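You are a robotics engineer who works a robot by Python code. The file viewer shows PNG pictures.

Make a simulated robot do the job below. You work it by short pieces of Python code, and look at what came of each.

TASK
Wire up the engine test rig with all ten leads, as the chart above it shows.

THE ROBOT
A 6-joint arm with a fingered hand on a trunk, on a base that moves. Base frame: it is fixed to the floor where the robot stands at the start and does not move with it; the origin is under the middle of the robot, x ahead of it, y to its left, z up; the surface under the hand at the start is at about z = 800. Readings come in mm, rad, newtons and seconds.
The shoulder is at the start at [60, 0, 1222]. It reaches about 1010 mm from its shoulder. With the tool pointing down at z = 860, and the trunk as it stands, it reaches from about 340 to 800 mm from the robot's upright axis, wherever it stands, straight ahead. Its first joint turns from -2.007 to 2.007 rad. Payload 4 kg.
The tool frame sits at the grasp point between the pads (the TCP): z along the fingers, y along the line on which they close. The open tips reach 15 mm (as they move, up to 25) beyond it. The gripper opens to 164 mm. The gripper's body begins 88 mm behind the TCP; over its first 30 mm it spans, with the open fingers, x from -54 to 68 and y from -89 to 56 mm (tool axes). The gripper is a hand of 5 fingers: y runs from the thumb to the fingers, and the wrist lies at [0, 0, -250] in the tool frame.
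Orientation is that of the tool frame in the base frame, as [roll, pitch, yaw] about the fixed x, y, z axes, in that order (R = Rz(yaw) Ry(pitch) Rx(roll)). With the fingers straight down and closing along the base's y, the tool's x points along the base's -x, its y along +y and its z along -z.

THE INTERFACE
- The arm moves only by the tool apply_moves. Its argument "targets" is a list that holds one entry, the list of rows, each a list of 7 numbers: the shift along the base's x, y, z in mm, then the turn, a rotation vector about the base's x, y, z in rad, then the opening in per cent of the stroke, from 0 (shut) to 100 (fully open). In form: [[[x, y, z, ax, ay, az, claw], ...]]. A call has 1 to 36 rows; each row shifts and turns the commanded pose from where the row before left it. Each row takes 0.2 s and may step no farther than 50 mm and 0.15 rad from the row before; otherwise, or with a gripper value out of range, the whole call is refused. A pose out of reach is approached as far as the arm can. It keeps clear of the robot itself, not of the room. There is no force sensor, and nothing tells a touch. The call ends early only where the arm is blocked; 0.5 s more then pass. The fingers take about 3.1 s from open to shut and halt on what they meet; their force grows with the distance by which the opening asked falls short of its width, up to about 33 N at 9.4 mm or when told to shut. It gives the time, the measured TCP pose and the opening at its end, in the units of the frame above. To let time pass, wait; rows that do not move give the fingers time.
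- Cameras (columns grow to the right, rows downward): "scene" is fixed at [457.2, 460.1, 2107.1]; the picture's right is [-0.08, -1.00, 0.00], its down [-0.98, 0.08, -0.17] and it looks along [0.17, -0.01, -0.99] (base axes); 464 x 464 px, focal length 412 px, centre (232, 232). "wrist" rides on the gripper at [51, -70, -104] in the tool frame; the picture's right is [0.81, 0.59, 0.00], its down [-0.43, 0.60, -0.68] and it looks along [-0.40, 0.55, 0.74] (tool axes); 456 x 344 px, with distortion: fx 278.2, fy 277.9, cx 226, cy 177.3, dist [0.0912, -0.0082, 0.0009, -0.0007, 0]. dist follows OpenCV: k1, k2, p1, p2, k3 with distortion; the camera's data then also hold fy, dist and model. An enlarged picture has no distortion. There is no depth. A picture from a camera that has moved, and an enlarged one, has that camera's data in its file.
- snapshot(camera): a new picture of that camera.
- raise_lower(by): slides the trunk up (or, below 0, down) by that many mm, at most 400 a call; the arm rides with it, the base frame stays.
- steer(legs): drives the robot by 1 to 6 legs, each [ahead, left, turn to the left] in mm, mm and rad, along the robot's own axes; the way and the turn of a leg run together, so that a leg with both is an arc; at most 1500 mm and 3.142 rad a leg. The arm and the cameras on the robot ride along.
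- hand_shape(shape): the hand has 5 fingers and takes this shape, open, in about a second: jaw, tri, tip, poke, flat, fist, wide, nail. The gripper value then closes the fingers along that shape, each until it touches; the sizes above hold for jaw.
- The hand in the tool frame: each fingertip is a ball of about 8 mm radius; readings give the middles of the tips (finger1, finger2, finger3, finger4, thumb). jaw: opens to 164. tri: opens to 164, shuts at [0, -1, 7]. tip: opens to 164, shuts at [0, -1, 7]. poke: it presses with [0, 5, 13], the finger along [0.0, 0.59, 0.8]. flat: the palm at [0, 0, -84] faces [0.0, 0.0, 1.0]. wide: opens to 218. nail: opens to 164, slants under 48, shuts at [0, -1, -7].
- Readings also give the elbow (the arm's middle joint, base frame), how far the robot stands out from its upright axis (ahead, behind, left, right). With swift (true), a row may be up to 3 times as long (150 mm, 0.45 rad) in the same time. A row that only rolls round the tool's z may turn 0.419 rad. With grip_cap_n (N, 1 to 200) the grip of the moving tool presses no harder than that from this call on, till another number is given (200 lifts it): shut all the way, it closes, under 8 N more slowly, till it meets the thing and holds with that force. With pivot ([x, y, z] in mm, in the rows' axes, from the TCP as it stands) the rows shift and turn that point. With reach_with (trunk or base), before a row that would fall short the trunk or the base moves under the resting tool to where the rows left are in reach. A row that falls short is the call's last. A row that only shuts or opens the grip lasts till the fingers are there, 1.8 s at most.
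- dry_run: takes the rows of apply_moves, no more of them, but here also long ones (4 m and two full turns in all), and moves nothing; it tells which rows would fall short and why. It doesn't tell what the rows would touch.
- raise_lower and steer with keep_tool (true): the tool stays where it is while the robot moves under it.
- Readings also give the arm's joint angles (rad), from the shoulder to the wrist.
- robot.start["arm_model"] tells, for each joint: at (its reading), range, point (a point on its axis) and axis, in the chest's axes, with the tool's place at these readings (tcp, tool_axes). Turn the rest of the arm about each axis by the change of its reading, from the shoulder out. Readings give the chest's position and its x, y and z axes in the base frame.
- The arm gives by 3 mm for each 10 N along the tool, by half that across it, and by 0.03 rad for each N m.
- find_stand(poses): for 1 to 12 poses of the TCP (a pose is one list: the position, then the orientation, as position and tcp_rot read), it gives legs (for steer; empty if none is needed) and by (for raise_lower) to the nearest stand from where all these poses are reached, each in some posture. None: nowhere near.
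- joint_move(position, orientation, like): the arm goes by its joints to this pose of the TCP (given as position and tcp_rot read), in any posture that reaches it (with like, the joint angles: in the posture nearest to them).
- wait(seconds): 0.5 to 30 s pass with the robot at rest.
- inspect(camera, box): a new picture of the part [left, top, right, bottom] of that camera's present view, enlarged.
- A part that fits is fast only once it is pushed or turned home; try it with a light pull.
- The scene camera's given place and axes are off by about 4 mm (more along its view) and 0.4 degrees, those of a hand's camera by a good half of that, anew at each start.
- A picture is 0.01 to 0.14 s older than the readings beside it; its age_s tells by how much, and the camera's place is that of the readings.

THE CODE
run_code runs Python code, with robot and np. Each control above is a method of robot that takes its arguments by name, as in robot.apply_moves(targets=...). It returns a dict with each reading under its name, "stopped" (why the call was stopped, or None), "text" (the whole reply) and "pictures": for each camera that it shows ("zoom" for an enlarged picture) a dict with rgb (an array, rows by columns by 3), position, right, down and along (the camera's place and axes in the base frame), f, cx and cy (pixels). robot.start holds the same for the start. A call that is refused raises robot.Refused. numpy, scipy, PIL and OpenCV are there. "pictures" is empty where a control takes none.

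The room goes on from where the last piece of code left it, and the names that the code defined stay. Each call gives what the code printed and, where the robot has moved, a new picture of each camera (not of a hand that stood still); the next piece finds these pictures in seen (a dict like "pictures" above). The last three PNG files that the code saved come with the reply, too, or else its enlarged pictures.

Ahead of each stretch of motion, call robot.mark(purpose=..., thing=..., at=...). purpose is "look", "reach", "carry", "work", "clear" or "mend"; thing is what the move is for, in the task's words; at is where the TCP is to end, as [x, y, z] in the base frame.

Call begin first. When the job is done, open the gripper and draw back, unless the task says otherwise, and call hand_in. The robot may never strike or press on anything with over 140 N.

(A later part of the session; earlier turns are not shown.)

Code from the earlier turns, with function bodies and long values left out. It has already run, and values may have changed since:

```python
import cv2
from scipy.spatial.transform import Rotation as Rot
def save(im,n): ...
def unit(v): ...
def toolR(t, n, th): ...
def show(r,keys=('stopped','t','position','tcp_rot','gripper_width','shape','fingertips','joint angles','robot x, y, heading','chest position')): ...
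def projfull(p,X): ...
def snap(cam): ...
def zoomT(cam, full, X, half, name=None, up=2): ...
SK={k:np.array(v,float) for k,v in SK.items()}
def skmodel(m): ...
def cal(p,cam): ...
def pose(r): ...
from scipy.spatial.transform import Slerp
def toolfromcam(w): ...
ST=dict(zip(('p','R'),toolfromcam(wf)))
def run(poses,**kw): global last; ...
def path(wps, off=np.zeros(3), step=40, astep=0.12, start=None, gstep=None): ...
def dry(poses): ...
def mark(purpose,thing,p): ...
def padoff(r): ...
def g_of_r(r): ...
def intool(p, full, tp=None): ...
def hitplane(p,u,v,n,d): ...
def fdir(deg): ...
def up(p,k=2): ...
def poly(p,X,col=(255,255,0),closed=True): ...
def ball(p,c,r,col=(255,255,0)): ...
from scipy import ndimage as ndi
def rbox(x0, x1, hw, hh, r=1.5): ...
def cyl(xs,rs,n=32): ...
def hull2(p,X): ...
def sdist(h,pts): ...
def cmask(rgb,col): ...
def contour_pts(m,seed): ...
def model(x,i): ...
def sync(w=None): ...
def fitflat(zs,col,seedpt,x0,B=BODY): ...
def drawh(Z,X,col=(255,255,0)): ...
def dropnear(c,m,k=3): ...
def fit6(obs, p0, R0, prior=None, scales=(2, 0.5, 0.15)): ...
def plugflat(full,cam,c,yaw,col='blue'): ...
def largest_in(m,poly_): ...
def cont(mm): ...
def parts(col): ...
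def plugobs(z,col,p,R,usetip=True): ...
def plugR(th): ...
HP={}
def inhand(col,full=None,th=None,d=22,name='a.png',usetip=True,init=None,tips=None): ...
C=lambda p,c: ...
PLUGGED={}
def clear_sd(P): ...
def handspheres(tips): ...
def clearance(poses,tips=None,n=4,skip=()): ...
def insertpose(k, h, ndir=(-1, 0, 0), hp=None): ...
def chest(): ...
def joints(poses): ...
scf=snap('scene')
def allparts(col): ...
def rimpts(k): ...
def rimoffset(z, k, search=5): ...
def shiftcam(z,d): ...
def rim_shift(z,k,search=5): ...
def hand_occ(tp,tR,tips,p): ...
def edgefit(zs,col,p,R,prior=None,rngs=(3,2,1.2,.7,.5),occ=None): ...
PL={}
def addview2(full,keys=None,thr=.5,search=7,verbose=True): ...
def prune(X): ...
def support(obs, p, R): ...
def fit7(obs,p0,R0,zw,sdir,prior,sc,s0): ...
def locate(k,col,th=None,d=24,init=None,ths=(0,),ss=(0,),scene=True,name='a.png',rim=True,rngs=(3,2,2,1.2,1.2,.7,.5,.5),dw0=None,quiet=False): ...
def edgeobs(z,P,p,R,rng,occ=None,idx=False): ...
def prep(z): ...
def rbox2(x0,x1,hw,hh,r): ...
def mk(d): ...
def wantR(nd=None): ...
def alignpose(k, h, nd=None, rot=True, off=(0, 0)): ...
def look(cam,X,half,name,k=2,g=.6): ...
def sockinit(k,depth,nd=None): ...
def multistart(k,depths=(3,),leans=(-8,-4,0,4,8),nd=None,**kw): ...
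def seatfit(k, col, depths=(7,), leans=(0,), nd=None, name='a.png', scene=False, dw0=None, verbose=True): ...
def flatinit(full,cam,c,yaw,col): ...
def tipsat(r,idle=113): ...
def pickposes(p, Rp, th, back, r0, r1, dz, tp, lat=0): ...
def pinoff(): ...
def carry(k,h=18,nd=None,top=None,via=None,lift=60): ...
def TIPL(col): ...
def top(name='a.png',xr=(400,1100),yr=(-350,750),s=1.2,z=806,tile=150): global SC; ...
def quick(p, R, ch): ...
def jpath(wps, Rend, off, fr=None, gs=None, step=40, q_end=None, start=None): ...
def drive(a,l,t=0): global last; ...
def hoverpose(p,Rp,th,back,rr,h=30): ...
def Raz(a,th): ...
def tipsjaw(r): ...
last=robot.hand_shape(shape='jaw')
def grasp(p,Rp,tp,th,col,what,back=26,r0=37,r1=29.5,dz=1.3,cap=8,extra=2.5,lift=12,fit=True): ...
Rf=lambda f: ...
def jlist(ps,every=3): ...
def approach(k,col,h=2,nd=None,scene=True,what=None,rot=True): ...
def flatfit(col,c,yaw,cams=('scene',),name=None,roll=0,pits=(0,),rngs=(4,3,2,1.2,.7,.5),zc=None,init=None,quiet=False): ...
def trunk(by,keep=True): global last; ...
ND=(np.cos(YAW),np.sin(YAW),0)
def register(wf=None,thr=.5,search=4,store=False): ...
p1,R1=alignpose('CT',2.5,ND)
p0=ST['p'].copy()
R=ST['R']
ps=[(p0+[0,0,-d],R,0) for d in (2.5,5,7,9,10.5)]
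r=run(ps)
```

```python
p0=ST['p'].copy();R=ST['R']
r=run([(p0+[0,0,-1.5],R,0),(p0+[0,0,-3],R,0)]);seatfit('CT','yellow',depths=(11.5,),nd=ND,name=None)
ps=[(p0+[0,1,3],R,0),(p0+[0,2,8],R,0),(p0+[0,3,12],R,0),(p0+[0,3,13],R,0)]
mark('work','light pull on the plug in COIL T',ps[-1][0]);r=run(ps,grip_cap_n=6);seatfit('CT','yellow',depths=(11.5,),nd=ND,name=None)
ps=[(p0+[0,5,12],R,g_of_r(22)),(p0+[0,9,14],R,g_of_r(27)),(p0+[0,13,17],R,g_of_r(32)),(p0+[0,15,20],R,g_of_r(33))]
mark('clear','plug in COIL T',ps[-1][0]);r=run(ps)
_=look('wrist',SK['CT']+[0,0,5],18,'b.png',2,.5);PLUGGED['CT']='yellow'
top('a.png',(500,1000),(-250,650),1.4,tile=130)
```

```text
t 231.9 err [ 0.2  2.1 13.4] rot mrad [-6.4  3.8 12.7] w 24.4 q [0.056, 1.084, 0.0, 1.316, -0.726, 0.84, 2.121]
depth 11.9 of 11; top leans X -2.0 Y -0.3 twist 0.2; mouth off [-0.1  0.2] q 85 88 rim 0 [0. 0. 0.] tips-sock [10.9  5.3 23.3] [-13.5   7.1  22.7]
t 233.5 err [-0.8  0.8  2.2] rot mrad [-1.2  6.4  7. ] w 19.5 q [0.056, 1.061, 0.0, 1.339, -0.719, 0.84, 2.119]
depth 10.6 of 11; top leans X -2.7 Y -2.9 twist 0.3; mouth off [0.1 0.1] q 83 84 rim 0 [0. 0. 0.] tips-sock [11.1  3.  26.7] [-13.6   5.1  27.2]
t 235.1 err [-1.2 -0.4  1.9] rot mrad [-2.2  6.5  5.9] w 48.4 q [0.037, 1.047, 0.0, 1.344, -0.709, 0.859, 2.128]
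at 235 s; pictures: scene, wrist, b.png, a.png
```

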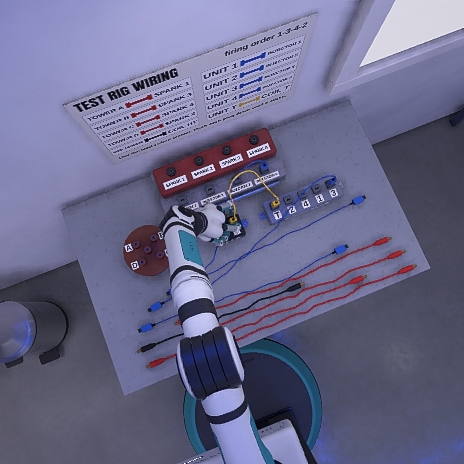

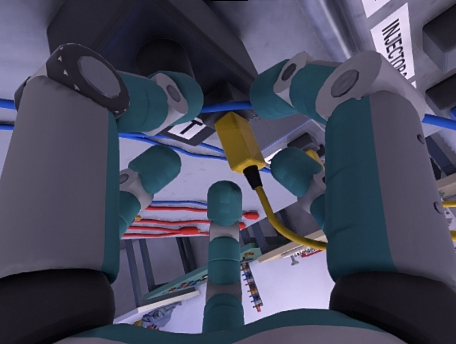

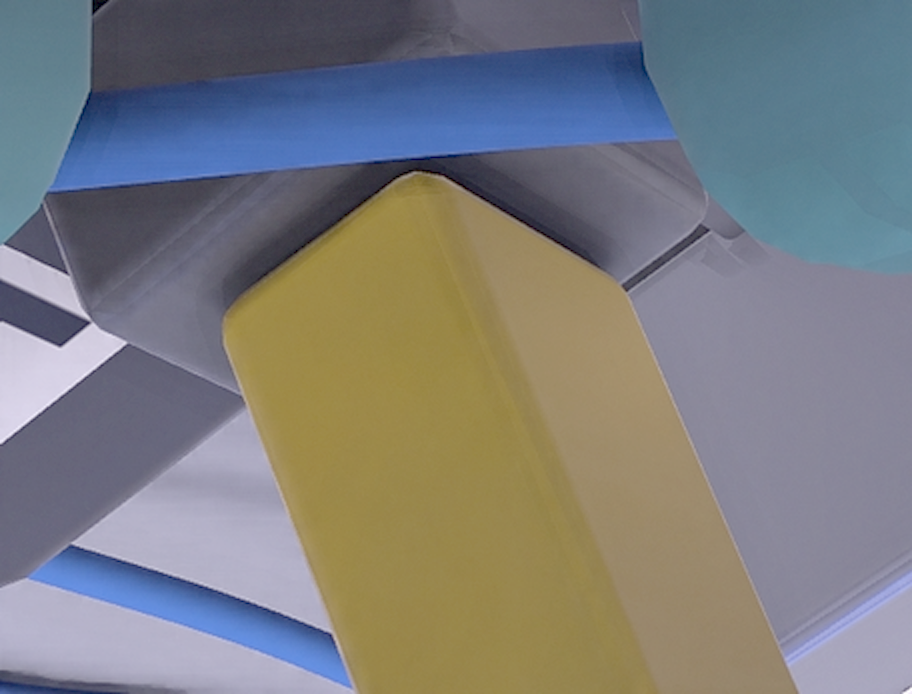

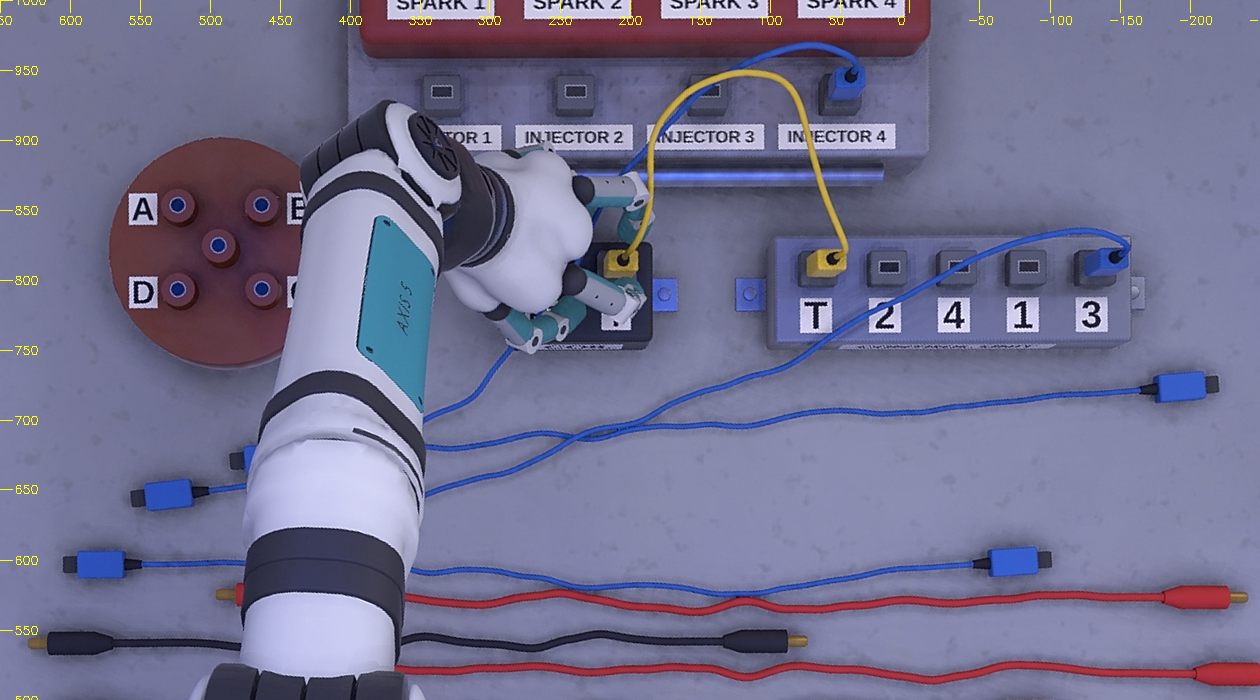

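```python
pB,RB=flatfit('blue',(724,-195),np.radians(-87),name='a.png')
TH0=np.radians(10);pin,R=hoverpose(pB,RB,TH0,26,37,h=32);g=g_of_r(37)
cur=ST['p']+ST['R']@padoff(33)
Rmid=toolR([-1,0,0],[0,0,1],np.radians(-5))
ps=path([(cur+[0,22,28],ST['R'],ST['g'],20),([735,225,1010],Slerp([0,1],Rot.from_matrix([ST['R'],Rmid]))(.45).as_matrix(),g),([700,130,1020],Rmid,g)],off=padoff(33),astep=.14)
print(joints(ps),clearance(ps),len(ps))
mark('clear','plug in COIL T',ps[-1][0]);run(ps)
mark('reach','blue plug by the unit',pin);drive(0,-190)
W=jpath([pin+[-10,0,110],pin],R,padoff(37),[.85,1],[g,g]);W[-1]+=(25,)
ps=path(W,off=padoff(37),astep=.14);J=joints(ps);print(J,clearance(ps,tipsjaw(37)));assert J['margin']>.03
print(clearance([(ps[-1][0]-[0,0,32],R,g)],tipsjaw(37)))
r=run(ps);wf=snap('wrist');tp,tR=toolfromcam(wf);print(tp-ST['p'])
p,Rp=flatfit('blue',pB[:2]-16.5*RB[:2,0],np.arctan2(RB[1,0],RB[0,0]),cams=('wrist',),name='b.png')
```

```text
flat blue [ 724.6 -208.5  806.8] yaw -85.3 pitch 0.4 roll 2.5 q 209 242
{'err': np.float64(0.0), 'margin': np.float64(0.53), 'j6min': np.float64(0.54), 'dq': np.float64(0.27), 'end': [0.48, 0.58, 0.0, 1.73, 0.06, 0.75, -0.54]} [('plugCT', (5.0, 'f2', 0)), ('HT', (6.9, 'f5', 0)), ('coil', (25.7, 'f5', 0)), ('CT', (32.6, 'f4', 0))] 16
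t 239.1 err [-1.3  0.7  0.5] rot mrad [ 1.  -0.3 10.9] w 56.6 q [0.487, 0.569, 0.0, 1.745, 0.065, 0.75, -0.555]
drive None [ 105.9  203.  1243.4] [ 37.3 226.9   0.3]
{'err': np.float64(0.0), 'margin': np.float64(0.64), 'j6min': np.float64(0.73), 'dq': np.float64(0.13), 'end': [0.58, 1.18, 0.0, 1.12, -0.2, 0.74, -2.09]} [('unit', (16.9, 'f3', 15)), ('plugU3', (30.2, 'f3', 15)), ('table', (32.5, 'f2', 15)), ('U3', (35.6, 'f3', 15))]
[('unit', (-2.2, 'f3', 0)), ('table', (0.5, 'f2', 0)), ('U3', (24.8, 'f3', 0)), ('plugU3', (30.3, 'f3', 0))]
t 244.7 err [-2.2  2.   1.7] rot mrad [ 8.1 -1.3  3.8] w 56.6 q [0.578, 1.175, 0.0, 1.134, -0.194, 0.735, -2.107]
[-1.3  2.4  0.9]
flat blue [ 723.8 -208.8  805.1] yaw -85.5 pitch 0.1 roll 0.2 q 216 216
at 245 s; pictures: scene, wrist, a.png, b.png
```

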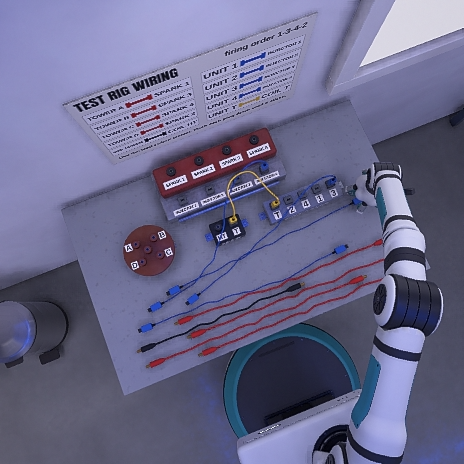

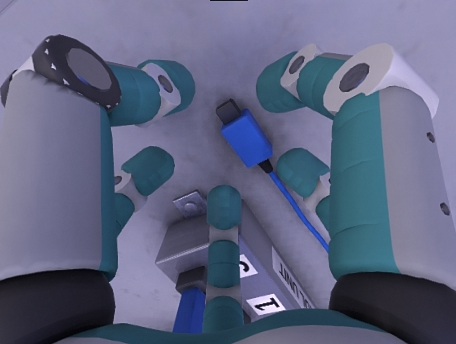

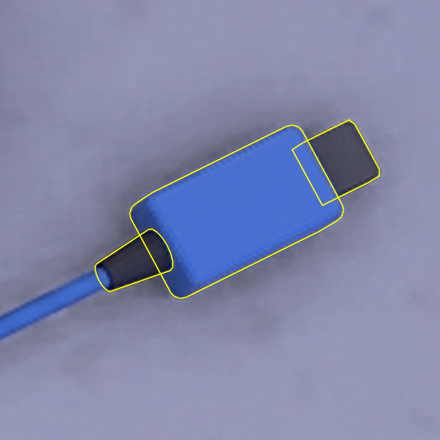

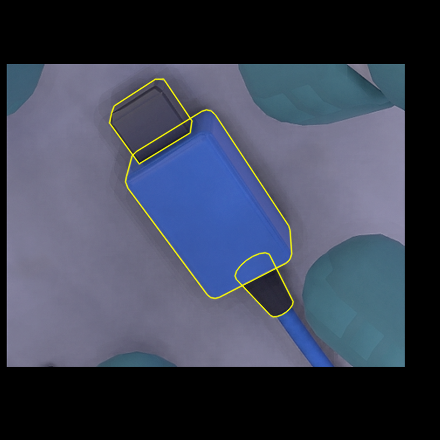

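```python
ps=pickposes(p,Rp,np.radians(7),18,35,29.3,2.2,tp)
print(clearance(ps,tipsjaw(35)))
a,R,g=ps[-1];pin0=a+R@padoff(29.3);t=unit(Rp[:,0]*[1,1,0])
pin1=pin0+[-48,-12,0]
ps+=[ps[-1]]+path([(pin1,R,g,12)],off=padoff(29.3),start=ps[-1])
R2=toolR(t,[0,0,1],np.radians(45));pin2=pin1-8*t
ps.append((pin1-R@padoff(33)+[0,0,1],R,g_of_r(33)))
ps+=path([(pin2+[0,0,1.5],R2,g_of_r(34))],off=padoff(33.5),start=ps[-1],astep=.13)
print(clearance(ps[-1:],tipsjaw(34)),joints(ps),len(ps))
mark('reach','blue plug by the unit',ps[-1][0]);r=run(ps,grip_cap_n=4);show(r,('fingertips',))
wf=snap('wrist');tp,tR=toolfromcam(wf)
p,Rp=flatfit('blue',p[:2]+[-48,-12]-16.5*t[:2],np.arctan2(t[1],t[0]),cams=('wrist',),name='b.png')
print(Rp.T@(tp+tR@pinoff()-p))
```

```text
[('table', (-2.1, 'f2', 7)), ('unit', (3.8, 'f3', 7)), ('U3', (29.0, 'f3', 7)), ('plugU3', (32.3, 'f3', 0))]
[('table', (-0.3, 'f2', 0)), ('unit', (31.7, 'f3', 0)), ('plugU3', (71.3, 'f4', 0)), ('U3', (71.6, 'f3', 0))] {'err': np.float64(0.0), 'margin': np.float64(0.63), 'j6min': np.float64(0.48), 'dq': np.float64(0.33), 'end': [0.43, 1.14, 0.0, 1.54, -1.58, 0.66, -0.67]} 23
t 249.8 err [-1.8  1.6  1.4] rot mrad [1.5 4.1 5. ] w 51.5 q [0.435, 1.134, 0.0, 1.552, -1.581, 0.654, -0.675]
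fingertips [[32.3, -9.1, 6.6], [19.9, 26.9, 6.4], [-19.8, 27.3, 6.7], [-32.2, -11.0, 6.5], [0.2, -35.0, 7.4]]
flat blue [ 674.7 -217.6  806.2] yaw -93.3 pitch -0.1 roll 0.0 q 210 210
[-22.6  -2.1   3.1]
at 250 s; pictures: scene, wrist, b.png
```

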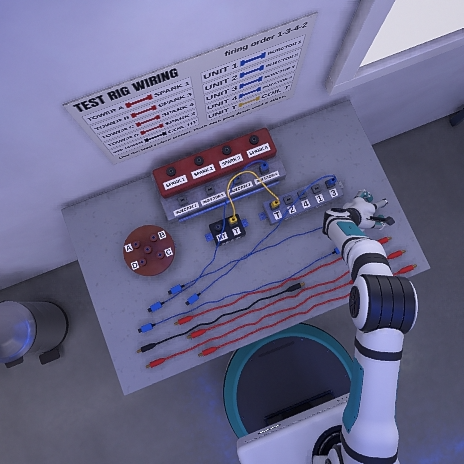

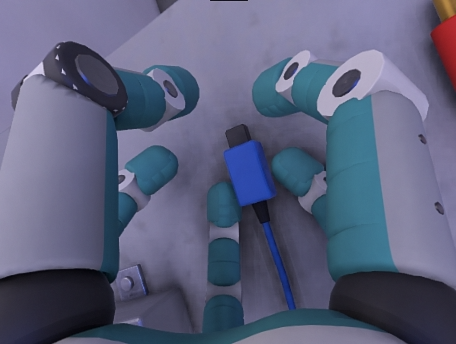

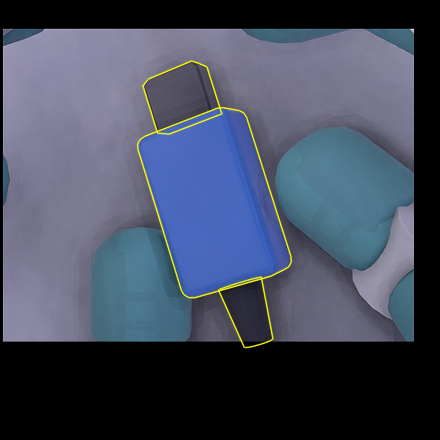

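```python
def grasp(p,Rp,tp,th,col,what,back=26,r0=37,r1=29.5,dz=1.3,cap=8,extra=2.5,lift=25,cap2=16,direct=False,roll=0):
    ps=pickposes(p,Rp,th,back,r0,r1,dz,tp)
    if direct:
        n=int(np.ceil((r0-r1)/2.6));ps=path([(ps[-n-1][0],ps[-n-1][1],ps[-n-1][2],4)],astep=.08)+ps[-n:]
    a,R,_=ps[-1]
    ps+=[(a-[0,0,extra*.6],R,g_of_r(r1-3)),(a-[0,0,extra],R,0),(a-[0,0,extra],R,0)]
    mark('reach',what,ps[-1][0]);r=run(ps,grip_cap_n=cap);show(r,('fingertips',))
    HP['col']=col
    ps=[(a+[0,0,lift*f],R,0) for f in (.12,.35,.65,.9,1)];mark('carry',what,ps[-1][0]);r=run(ps,grip_cap_n=cap2);show(r,('fingertips',))
    R0=plugR(th)@Rot.from_euler('x',roll,degrees=True).as_matrix()
    locate(None,col,init=(pinoff()+R0[:,0]*back,R0),scene=False,ths=(-6,2,10,18))
grasp(p,Rp,tp,np.radians(45),'blue','blue plug for UNIT 2',r0=34,direct=True)
```

```text
t 252.1 err [0.3 2.1 1.1] rot mrad [4.1 4.8 3.4] w 39.7 q [0.405, 1.182, 0.0, 1.461, -1.386, 0.737, -0.735]
fingertips [[17.1, -6.0, 0.5], [15.9, 15.9, 3.1], [-15.7, 15.9, 3.1], [-17.8, -5.9, 1.6], [0.6, -20.6, 3.1]]
t 253.7 err [-0.5  4.2  0.5] rot mrad [4.1 4.8 3.4] w 37.0 q [0.405, 1.115, 0.0, 1.506, -1.363, 0.74, -0.766]
fingertips [[13.2, -5.0, -0.6], [14.8, 10.3, 1.7], [-16.5, 9.8, 1.9], [-12.7, -4.5, -1.8], [0.6, -13.4, -1.1]]
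theta 47.6 yaw -0.2 roll 15.0 q 91/96 tips [-25.7 -14.2   7. ] [-25.2  16.1  -0.9] [-11.8   4.5  22. ] dw [-0.  0.  0.] 0
at 254 s; pictures: scene, wrist, a.png
```

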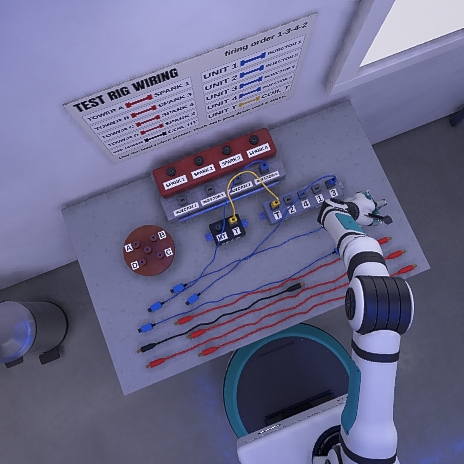

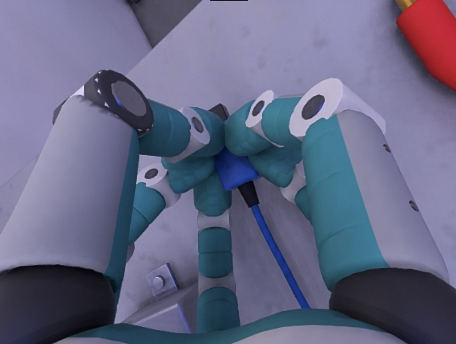

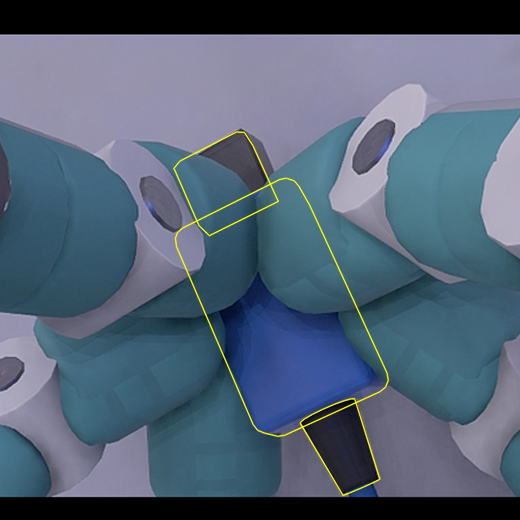

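```python
def locate(k,col,init=None,ths=(0,),rls=(0,),ss=(0,),scene=True,name='a.png',rim=True,rngs=(2.5,2,1.5,1.2,.7,.5,.5),dw0=None,quiet=False,side=False):
    wf=snap('wrist');tp,tR=toolfromcam(wf);ft=np.array(last['fingertips']);mid=(ft[1]+ft[2])/2
    p0,R0=init or (HP['p'],HP['R'])
    c=tp+tR@(p0-R0[:,0]*12);zw0=cal(zoomT('wrist',cal(wf,'wrist'),c,42),'wrist');dw=np.zeros(3) if dw0 is None else dw0;ks=[]
    if k and rim:
        d_,ks=register(wf,thr=.45,search=3.5)
        if ks: dw=d_
    prep(zw0);zw0=shiftcam(zw0,dw);tp=tp+dw;sdir=unit((SK[k] if k else c)-zw0['position'])
    zsc=[cal(zoomT('scene',cal(scf,'scene'),c,40),'scene')] if scene else []
    rnd=col in('red','black');F=ft@tR.T+tp;iy,iz=(2,1) if side else (1,2)
    def prior(p,R):
        a=R.T@(F[1]-p);b=R.T@(F[2]-p)
        return np.array([(a[iy]+b[iy])*0.25,(a[iz]+b[iz]-3)*0.06,20*R[:,2]@tR[:,0] if rnd else (a[iz]-b[iz])*.35])
    best=None;P=allparts(col)
    for dt in ths:
     for rl in rls:
      for s in ss:
        D=Rot.from_rotvec([-np.radians(dt),0,0]).as_matrix();p,R=tp+tR@(mid+D@(p0-mid))+s*sdir,tR@D@R0@Rot.from_euler('x',rl,degrees=True).as_matrix()
        for rng in rngs:
            zw=shiftcam(zw0,s*sdir);occ=hand_occ(tp+s*sdir,tR,ft,c)
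            obs=[o for z in [zw]+zsc for o in edgeobs(z,P,p,R,rng,occ)]
            p,R,ds,q,n=fit7(obs,p,R,zw,sdir,prior,rng/3,s);s+=ds
        sc=q-8*np.sum(prior(p-s*sdir,R)**2)
        if best is None or sc>best[5]: best=(p,R,s,q,n,sc)
    p,R,s,q,n,_=best;tp=tp+s*sdir;F=F+s*sdir;zs=[shiftcam(zw0,s*sdir)]+zsc
    HP.update(p=tR.T@(p-tp),R=tR.T@R,col=col);t=HP['R'][:,0];L=TIPL(col)
    PL.update(p=p,R=R,tip=p+R[:,0]*L,tp=tp,tR=tR,pin=(F[1]+F[2])/2,dw=dw+s*sdir,q=q,n=n,wf=wf)
    ims=[]
    for z in zs:
        Z=dict(z);Z['rgb']=np.clip((z['rgb']/255.)**.6*255,0,255).astype(np.uint8);u,v=projfull(Z,p-R[:,0]*10)[0];h=int((36 if z is zs[0] else 28)*z['f']/np.linalg.norm(z['position']-p));kf=520/(2*h)
        M=np.array([[kf,0,260-kf*(u-.5)-.5],[0,kf,260-kf*(v-.5)-.5]]);Z['rgb']=cv2.warpAffine(Z['rgb'],M,(520,520),flags=cv2.INTER_CUBIC);Z.update(f=z['f']*kf,cx=260+kf*(z['cx']-u),cy=260+kf*(z['cy']-v))
        for X in P: drawh(Z,X@R.T+p)
        if k: poly(Z,rimpts(k),(0,255,0))
        ims.append(Z['rgb'])
    if name: save(np.hstack(ims),name)
    if quiet: return
    print('theta %.1f yaw %.1f roll %.1f q %d/%d'%(np.degrees(np.arctan2(t[2],-t[1])),np.degrees(np.arcsin(t[0])),np.degrees(np.arcsin(HP['R'][0,2])),q,n),'tips',*[R.T@(F[i]-p) for i in(1,2,4)],'dw',PL['dw'],ks)
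    if k: print('  tip-sock',PL['tip']-SK[k],'lean',np.degrees(np.arcsin(R[:2,0])),'twist',round(np.degrees(np.arctan2(-R[1,2],-R[0,2])),1),'pin-sock',PL['pin']-SK[k])
R0=plugR(np.radians(47));locate(None,'blue',init=(pinoff()+R0[:,0]*26-2*R0[:,2],R0),scene=False,ths=(-4,2))
```

```text
theta 48.4 yaw 0.4 roll 0.9 q 91/91 tips [-25.6 -15.7   3.6] [-25.3  15.6   3.4] [-12.1  -1.2  23. ] dw [-0.  0.  0.] []
at 257 s; pictures: a.png
```

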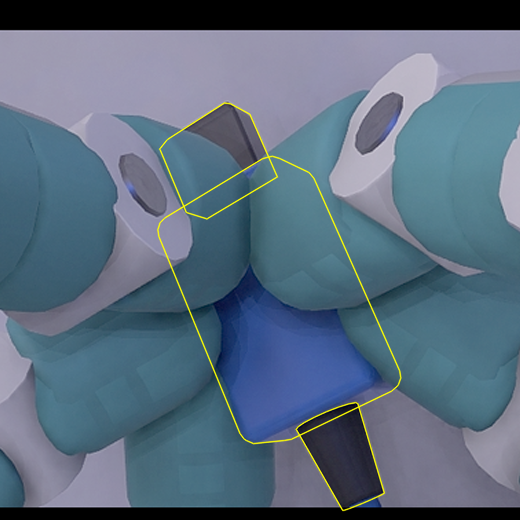

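```python
def carryj(k,vias,fr,h=16,nd=None,drop=35,astep=.14):
    pin=pinoff();R1=wantR(nd)@HP['R'].T;tgt=SK[k]+[0,0,h+TIPL(HP['col'])]-R1@HP['p']+R1@pin
    W=jpath([np.array(v,float) for v in vias]+[tgt+[-4,0,drop],tgt],R1,pin,list(fr)+[1,1],[0]*(len(vias)+2));W[-1]=W[-1]+(18,)
    ps=path(W,off=pin,astep=astep);J=joints(ps);print(J,len(ps),clearance(ps[1:]),'seated:',clearance([(ps[-1][0]-[0,0,h+13],R1,0)]))
    return ps,J
cur=ST['p']+ST['R']@pinoff()
ps,J=carryj('U2',[cur+[3,15,50],[715,-50,955]],[.1,.7])
assert J['margin']>.05 and J['dq']<.6
mark('carry','blue plug to UNIT 2',ps[-1][0]);r=run(ps);show(r,('fingertips',))
locate('U2','blue',ths=(-4,2))
```

```text
{'err': np.float64(0.0), 'margin': np.float64(0.26), 'j6min': np.float64(0.35), 'dq': np.float64(0.39), 'end': [0.36, 0.87, 0.0, 1.87, 2.4, 0.37, -2.74]} 19 [('plugUT', (18.6, 'f1', 17)), ('U2', (32.6, 'f5', 17)), ('UT', (41.4, 'f1', 17)), ('unit', (41.9, 'f5', 17))] seated: [('U2', (6.9, 'f5', 0)), ('plugUT', (7.8, 'f2', 0)), ('unit', (12.9, 'f5', 0)), ('UT', (16.8, 'f1', 0))]
t 260.7 err [0.1 2.7 1.2] rot mrad [-2.9 -4.8 -0.9] w 36.6 q [0.358, 0.859, 0.0, 1.876, 2.419, 0.382, -2.754]
fingertips [[11.7, -4.1, -1.0], [15.1, 11.3, 1.0], [-16.2, 9.4, 1.2], [-11.0, -4.1, -1.1], [0.6, -13.4, -1.1]]
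theta 49.9 yaw -0.0 roll 2.1 q 149/153 tips [-27. -16.   4.] [-25.6  15.3   4.2] [-12.7  -0.8  23.7] dw [0.2 0.5 0.5] ['U2', 'I3', 'S3']
  tip-sock [ 0.8  2.6 17.8] lean [ 1.8 -0.5] twist -1.2 pin-sock [-4.5  3.4 55. ]
at 262 s; pictures: scene, wrist, a.png
```

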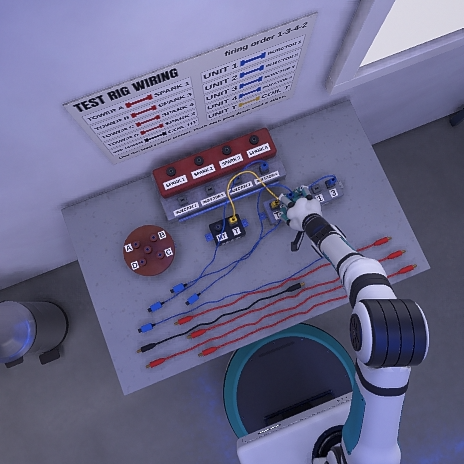

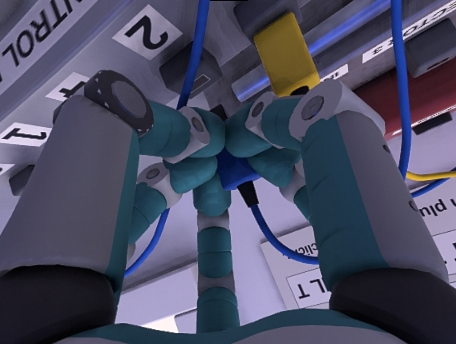

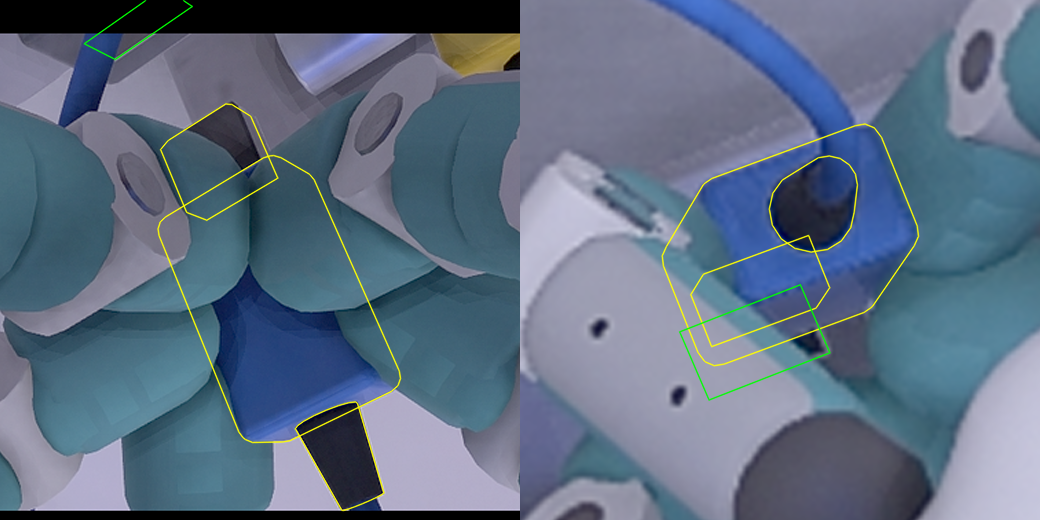

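```python
def approach(k,col,h=2,nd=None,scene=True,what=None,rot=True,**kw):
    p1,R1=alignpose(k,h,nd,rot);g=ST['g']
    ps=path([(p1+[0,0,6],R1,g,8),(p1,R1,g,4)],astep=.05);J=joints(ps);print(J);assert J['margin']>.02
    mark('carry',what or col+' plug to '+k,p1);run(ps);locate(k,col,scene=scene,rngs=(1.5,1.2,.8,.6,.5),**kw)
    look('wrist',SK[k]+[0,0,4],16,'b.png',1,.5)
approach('U2','blue',what='blue plug to UNIT 2')
```

```text
{'err': np.float64(0.0), 'margin': np.float64(0.3), 'j6min': np.float64(0.35), 'dq': np.float64(0.09), 'end': [0.37, 0.91, 0.0, 1.82, 2.28, 0.36, -2.64]}
t 263.5 err [-0.7  2.6  0.2] rot mrad [-1.5 -0.2 -0.2] w 27.1 q [0.368, 0.897, 0.0, 1.833, 2.292, 0.356, -2.655]
theta 57.4 yaw -1.8 roll 3.1 q 120/144 tips [-26.4 -15.5   3.3] [-25.3  14.5   3.4] [-18.1   0.5  19.7] dw [ 1.6 -0.5 -0.8] []
  tip-sock [ 4.6 -3.  -1.7] lean [ 7.2 -1.6] twist -0.8 pin-sock [-3.3 -1.4 34.5]
at 265 s; pictures: scene, wrist, a.png, b.png
```

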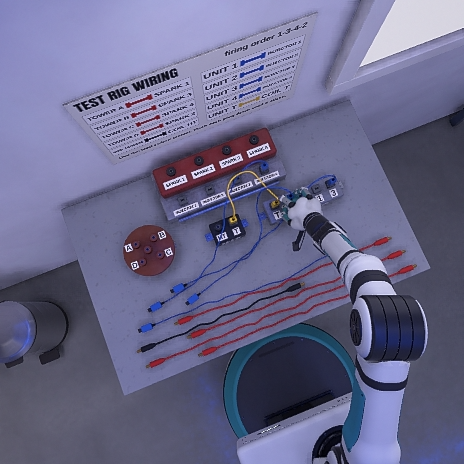

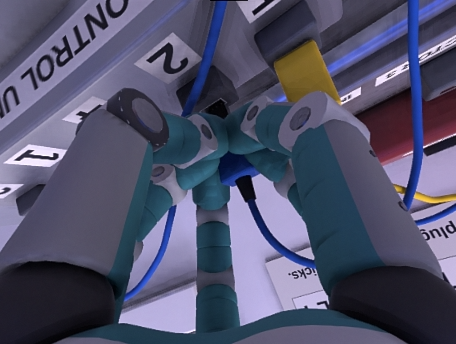

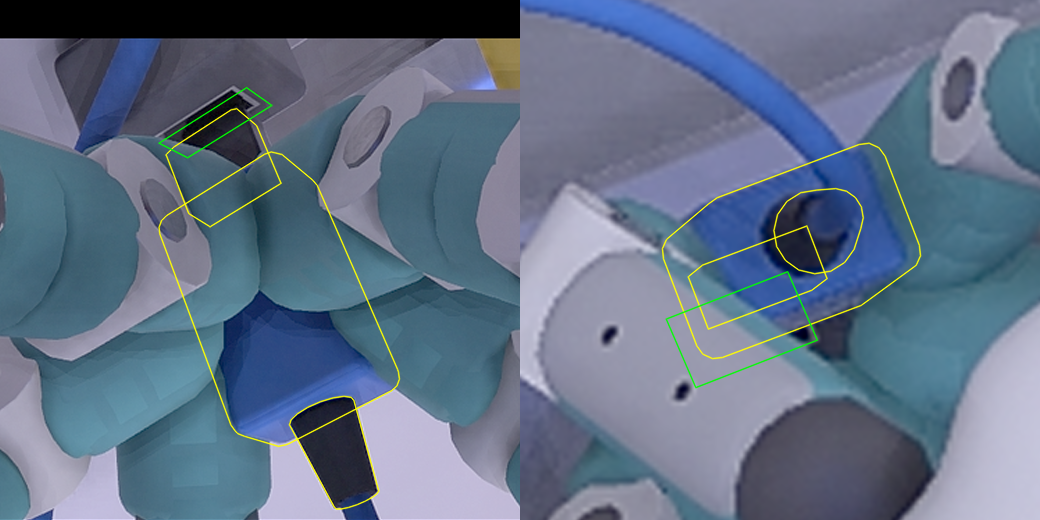

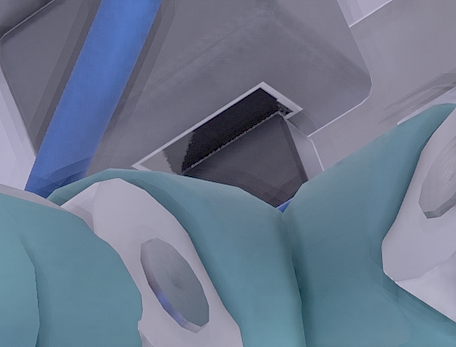

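```python
show(last,('fingertips',))
dw,ks=register(thr=.25,search=3.5);print(dw,ks)
locate('U2','blue',rim=False,dw0=dw,ths=(-3,0,3),ss=(-2,0),rngs=(2,1.5,1.2,.8,.6,.5))
```

```text
fingertips [[10.7, -4.2, 2.3], [15.0, 9.5, 3.4], [-15.0, 7.9, 2.6], [-10.9, -3.8, 1.2], [-0.3, -9.3, 0.7]]
[-0.8 -0.2  0.2] ['U2', 'I3', 'S3']
theta 58.9 yaw -1.0 roll 2.8 q 118/150 tips [-27.3 -15.1   3.5] [-26.6  14.9   3.8] [-19.6   0.9  20.2] dw [-2.4  0.3  1.1] []
  tip-sock [1.5 0.8 1.5] lean [ 8.7 -0.7] twist -0.6 pin-sock [-7.9  1.5 38.5]
at 268 s; pictures: a.png
```

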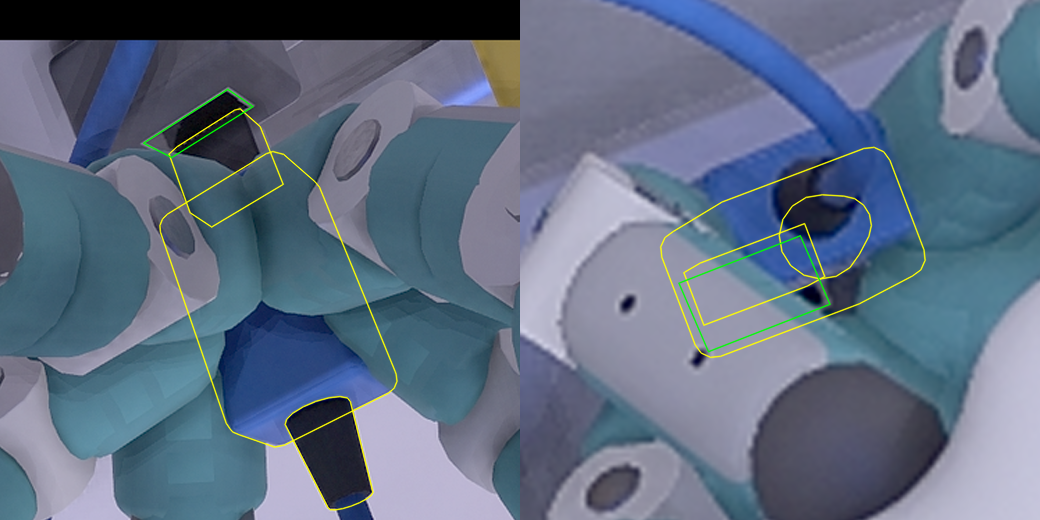

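```python
def scenescore(z,col,p,R,occ):
    P=allparts(col);prep(z);H,W=z['occ'].shape;m=cmask(z['rgb'],col)&~z['occ']
    hsv=cv2.cvtColor(z['rgb'],cv2.COLOR_RGB2HSV);dk=(hsv[...,2]<58)&~m&~z['occ']
    def fill(X):
        k=np.zeros((H,W),np.uint8);cv2.fillConvexPoly(k,np.round((hull2(z,X@R.T+p)-.5)*16).astype(np.int32),1,8,4);return k>0
    b=fill(P[0]);ring=ndi.binary_dilation(b,iterations=4)&~b
    s=m[b].sum()-2*m[ring].sum()
    if len(P)>2: r_=fill(P[2]);s+=2*(dk[r_].sum()-dk[b&~r_].sum()*.5)
    return s
_locate=locate
def locate(k,col,scene=True,**kw):
    if not(scene and k): return _locate(k,col,scene=scene,**kw)
    kw1=dict(kw);kw1.update(name=None,quiet=True);_locate(k,col,scene=False,**kw1)
    dw=PL['dw'].copy();w=cal(PL['wf'],'wrist');sd=unit(SK[k]-w['position']);z=cal(zoomT('scene',cal(scf,'scene'),PL['p']-12*PL['R'][:,0],40),'scene')
    S=np.arange(-4,4.1,.5);sc=np.array([scenescore(z,col,PL['p']+s*sd,PL['R'],None) for s in S]);s=S[sc.argmax()]
    print('coarse s',s,'score',sc.max(),'at 0',sc[8])
    if sc.max()<250: return _locate(k,col,scene=False,rim=False,dw0=dw,rngs=(.6,.5),name=kw.get('name','a.png'),side=kw.get('side',False))
    _locate(k,col,scene=True,rim=False,dw0=dw,ss=(s,),rngs=(1,.8,.6,.5),name=kw.get('name','a.png'),side=kw.get('side',False))
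locate('U2','blue',rim=False,dw0=dw,ths=(-3,0),rngs=(2,1.5,1.2,.8,.6,.5))
```

```text
coarse s 3.0 score 1074.0 at 0 615.0
theta 58.8 yaw -0.8 roll 1.3 q 164/166 tips [-27.5 -15.4   3.9] [-27.   14.6   5. ] [-19.9   0.2  21.1] dw [ 0.8 -0.8 -0.6] []
  tip-sock [ 5.6 -0.3 -0.3] lean [ 8.7 -0.4] twist 0.9 pin-sock [-4.6  0.4 36.9]
at 272 s; pictures: a.png
```

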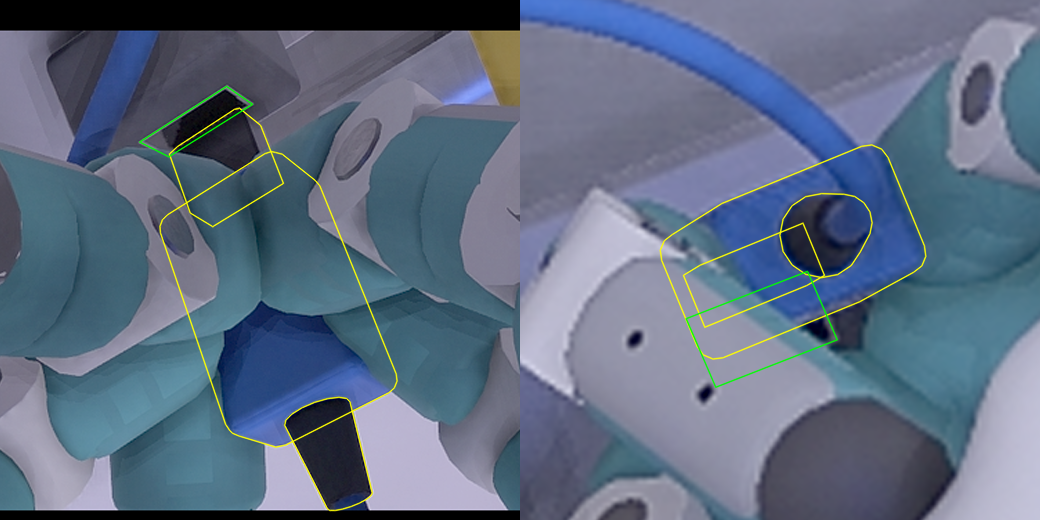

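```python
p1,R1=alignpose('U2',2)
ps=[(ST['p']+[0,0,3],ST['R'],0)];ps+=path([(p1,R1,0,3)],astep=.05,start=ps[0]);print(joints(ps))
mark('carry','blue plug to UNIT 2',p1);run(ps);show(last,('fingertips',))
dw,ks=register(thr=.3,search=3.5);print(dw,ks)
locate('U2','blue',rim=False,dw0=dw,rngs=(1.5,1.2,.8,.6,.5));_=look('wrist',SK['U2']+[0,0,4],16,'b.png',1,.5)
```

```text
{'err': np.float64(0.0), 'margin': np.float64(0.37), 'j6min': np.float64(0.21), 'dq': np.float64(0.23), 'end': [0.35, 0.89, 0.0, 1.75, 1.57, 0.21, -1.9]}
t 273.4 err [-0.6  3.   1.2] rot mrad [-5.2 -5.9  7.7] w 20.0 q [0.349, 0.876, 0.0, 1.763, 1.621, 0.211, -1.957]
fingertips [[10.9, -4.5, 3.3], [15.0, 9.0, 5.1], [-15.3, 7.0, 3.3], [-10.2, -3.8, 2.2], [0.2, -8.6, 1.4]]
[ 0.2  1.5 -0.2] ['U2']
coarse s 0.5 score 165.0 at 0 155.0
theta 60.6 yaw -1.1 roll 4.1 q 98/98 tips [-26.  -15.1   3.5] [-26.   15.3   3.9] [-20.3   0.7  19.5] dw [ 0.2  1.5 -0.2] []
  tip-sock [ 2.1 -0.1  0.2] lean [ 2.1 -0.5] twist -2.2 pin-sock [-3.   0.3 37. ]
at 275 s; pictures: scene, wrist, a.png, b.png
```

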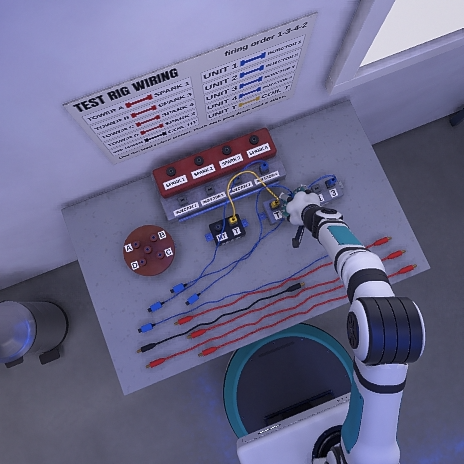

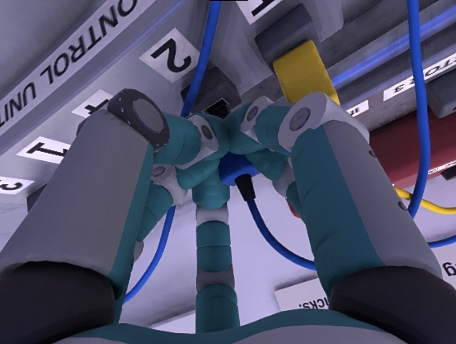

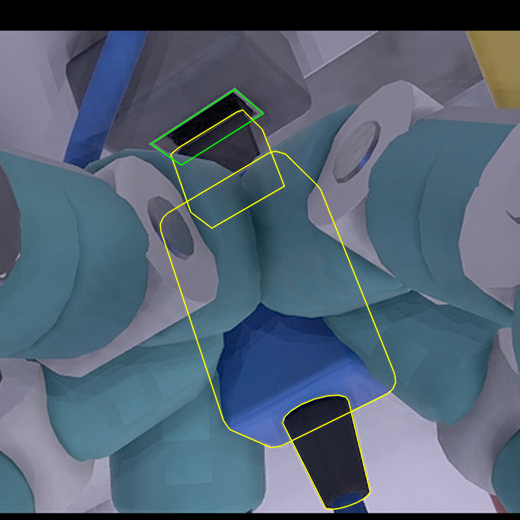

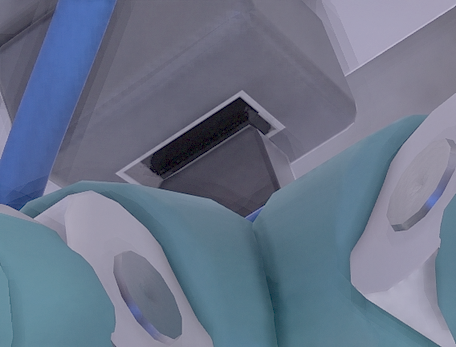

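```python
D=Rot.from_matrix(wantR()@PL['R'].T).as_rotvec();print(np.degrees(D))
p1,R1=alignpose('U2',.8)
ps=[((ST['p']+p1)/2+[0,0,.7],Slerp([0,1],Rot.from_matrix([ST['R'],R1]))(.5).as_matrix(),0),(p1,R1,0),(p1,R1,0)]+[(p1-[0,0,d],R1,0) for d in(1.5,3.5,6,8.5)]
print(joints(ps))
mark('work','blue plug into UNIT 2',ps[-1][0]);run(ps);show(last,('fingertips',))
seatfit('U2','blue',depths=(1,5),leans=(0,));_=look('wrist',SK['U2']+[0,0,4],16,'b.png',1,.5)
```

```text
[0.5 2.1 2.4]
{'err': np.float64(0.0), 'margin': np.float64(0.83), 'j6min': np.float64(0.22), 'dq': np.float64(0.22), 'end': [0.36, 0.91, 0.0, 1.71, 1.3, 0.24, -1.67]}
t 277.3 err [-0.1  3.3  2.6] rot mrad [-1.  -3.2  3.9] w 20.1 q [0.358, 0.897, 0.0, 1.721, 1.314, 0.239, -1.684]
fingertips [[11.4, -2.6, 2.8], [15.0, 9.0, 5.1], [-14.8, 7.7, 3.6], [-9.9, -3.1, 2.2], [0.2, -8.6, 1.4]]
depth 3.1 of 11; top leans X -6.2 Y 1.4 twist -0.4; mouth off [0.3 0.2] q 77 79 rim 0.26 [0. 0. 0.] tips-sock [-4.9 15.4 32.1] [ -4.7 -14.5  32. ]
at 279 s; pictures: scene, wrist, a.png, b.png
```

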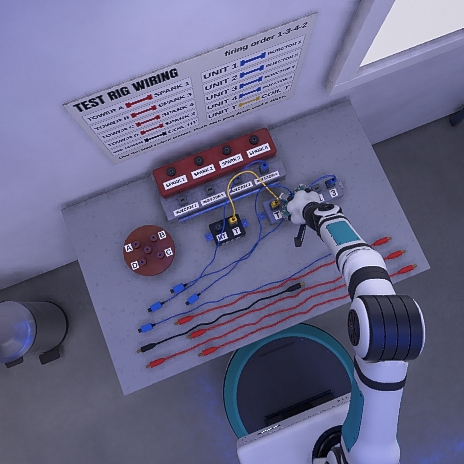

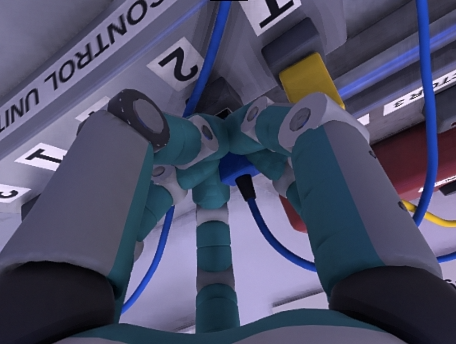

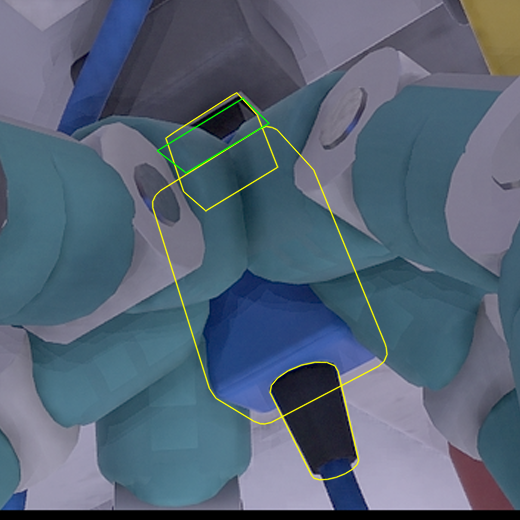

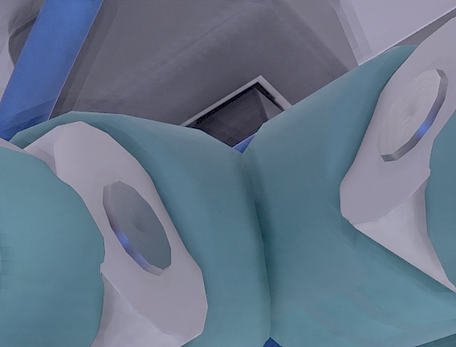

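```python
p0=ST['p'].copy();R=ST['R']
ps=[(p0+d,R,0) for d in ([.7,0,-2],[1.3,0,-4.5],[1.5,0,-7],[1.5,0,-9.5],[1.5,0,-12],[1.5,0,-13.5])]
r=run(ps,grip_cap_n=22);show(r,('fingertips',))
def seatest(k,col,side=False):
    dw,ks=register(thr=.4,search=3.5);locate(k,col,scene=False,rim=False,dw0=dw,rngs=(2,1.5,1.2,.8,.6,.5),side=side);print(ks)
    look('wrist',SK[k]+[0,0,4],16,'b.png',1,.5)
seatest('U2','blue')
```

```text
t 282.1 err [-2.1  2.4 10. ] rot mrad [-2.7 -7.3  0.8] w 18.3 q [0.356, 0.918, 0.0, 1.71, 1.374, 0.234, -1.745]
fingertips [[11.4, -2.6, 2.8], [15.0, 9.0, 5.1], [-15.0, 7.1, 3.9], [-9.9, -3.1, 2.2], [-0.4, -6.8, 0.9]]
theta 65.5 yaw -3.5 roll 4.4 q 72/72 tips [-25.9 -15.1   4.3] [-24.4  14.9   4.2] [-22.2   1.3  19.2] dw [ 0. -0. -0.] []
  tip-sock [  1.5  -1.6 -11.6] lean [ 5.2 -1.7] twist -0.6 pin-sock [-6.  -0.3 24. ]
[]
at 284 s; pictures: scene, wrist, a.png, b.png
```

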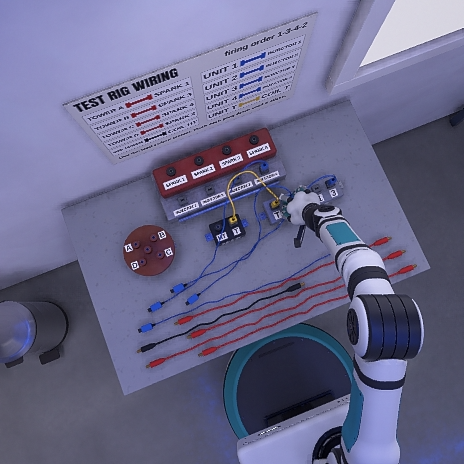

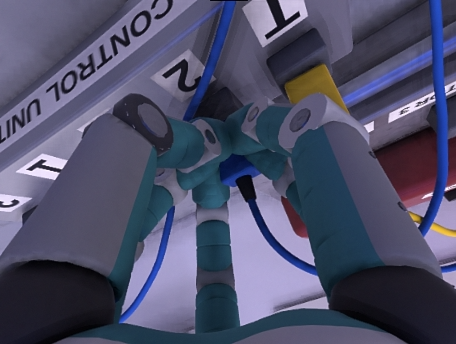

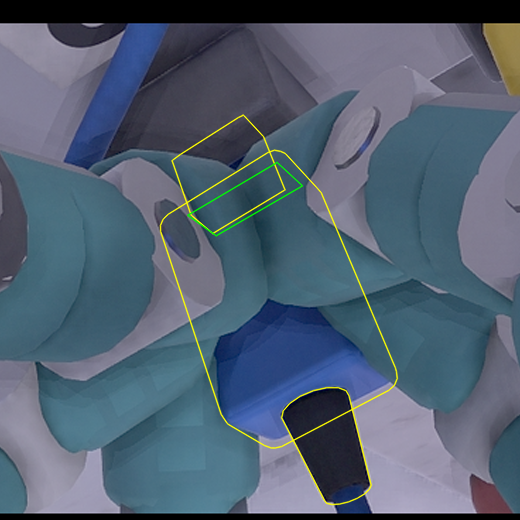

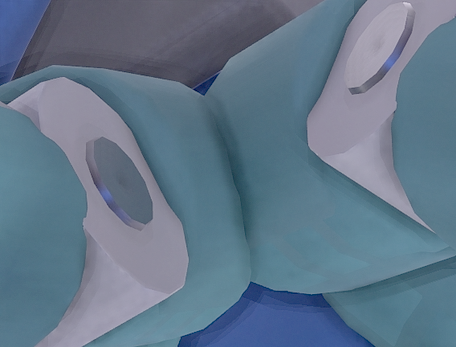

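```python
def finish(k,col,what,extra=(0,0,-2),ropen=35,pull=2.5):
    global last
    p0=ST['p'].copy();R=ST['R'];b=-unit(R[:,2]*[1,1,0])
    if extra is not None: run([(p0+extra,R,0)])
    e=pose(last)[0]-ST['p']-E0;p0=ST['p']+e*[.7,.7,1]   # unloaded place
    ps=[((ST['p']+p0)/2,R,0),(p0,R,0),(p0+[0,0,pull]+b,R,0),(p0+[0,0,pull+1.5]+b*1.5,R,0)]
    mark('work','light pull on '+what,ps[-1][0]);run(ps,grip_cap_n=7)
    ps=[(p0+[0,0,3]+b*3,R,g_of_r(ropen-11)),(p0+[0,0,5]+b*7,R,g_of_r(ropen-6)),(p0+[0,0,8]+b*11,R,g_of_r(ropen-1)),(p0+[0,0,11]+b*14,R,g_of_r(ropen))]
    mark('clear',what,ps[-1][0]);run(ps);PLUGGED[k]=col
    look('wrist',SK[k]+[0,0,5],20,'b.png',1,.5)
E0=np.array([-.5,2.8,.8])
finish('U2','blue','plug in UNIT 2',extra=(1.5,0,-2))
top('a.png',(500,1000),(-250,650),1.4,tile=130)
```

```text
t 285.8 err [-3.5  2.3 11.9] rot mrad [-1.7 -7.3  0.8] w 18.4 q [0.356, 0.918, 0.0, 1.71, 1.375, 0.236, -1.745]
t 287.1 err [ 0.9  2.1 -2.5] rot mrad [0.7 0.9 4. ] w 15.7 q [0.358, 0.902, 0.0, 1.723, 1.33, 0.237, -1.702]
t 288.4 err [0.3 3.5 2.3] rot mrad [-0.1 -2.1  1.9] w 50.9 q [0.37, 0.864, 0.0, 1.772, 1.379, 0.241, -1.761]
at 289 s; pictures: scene, wrist, b.png, a.png
```

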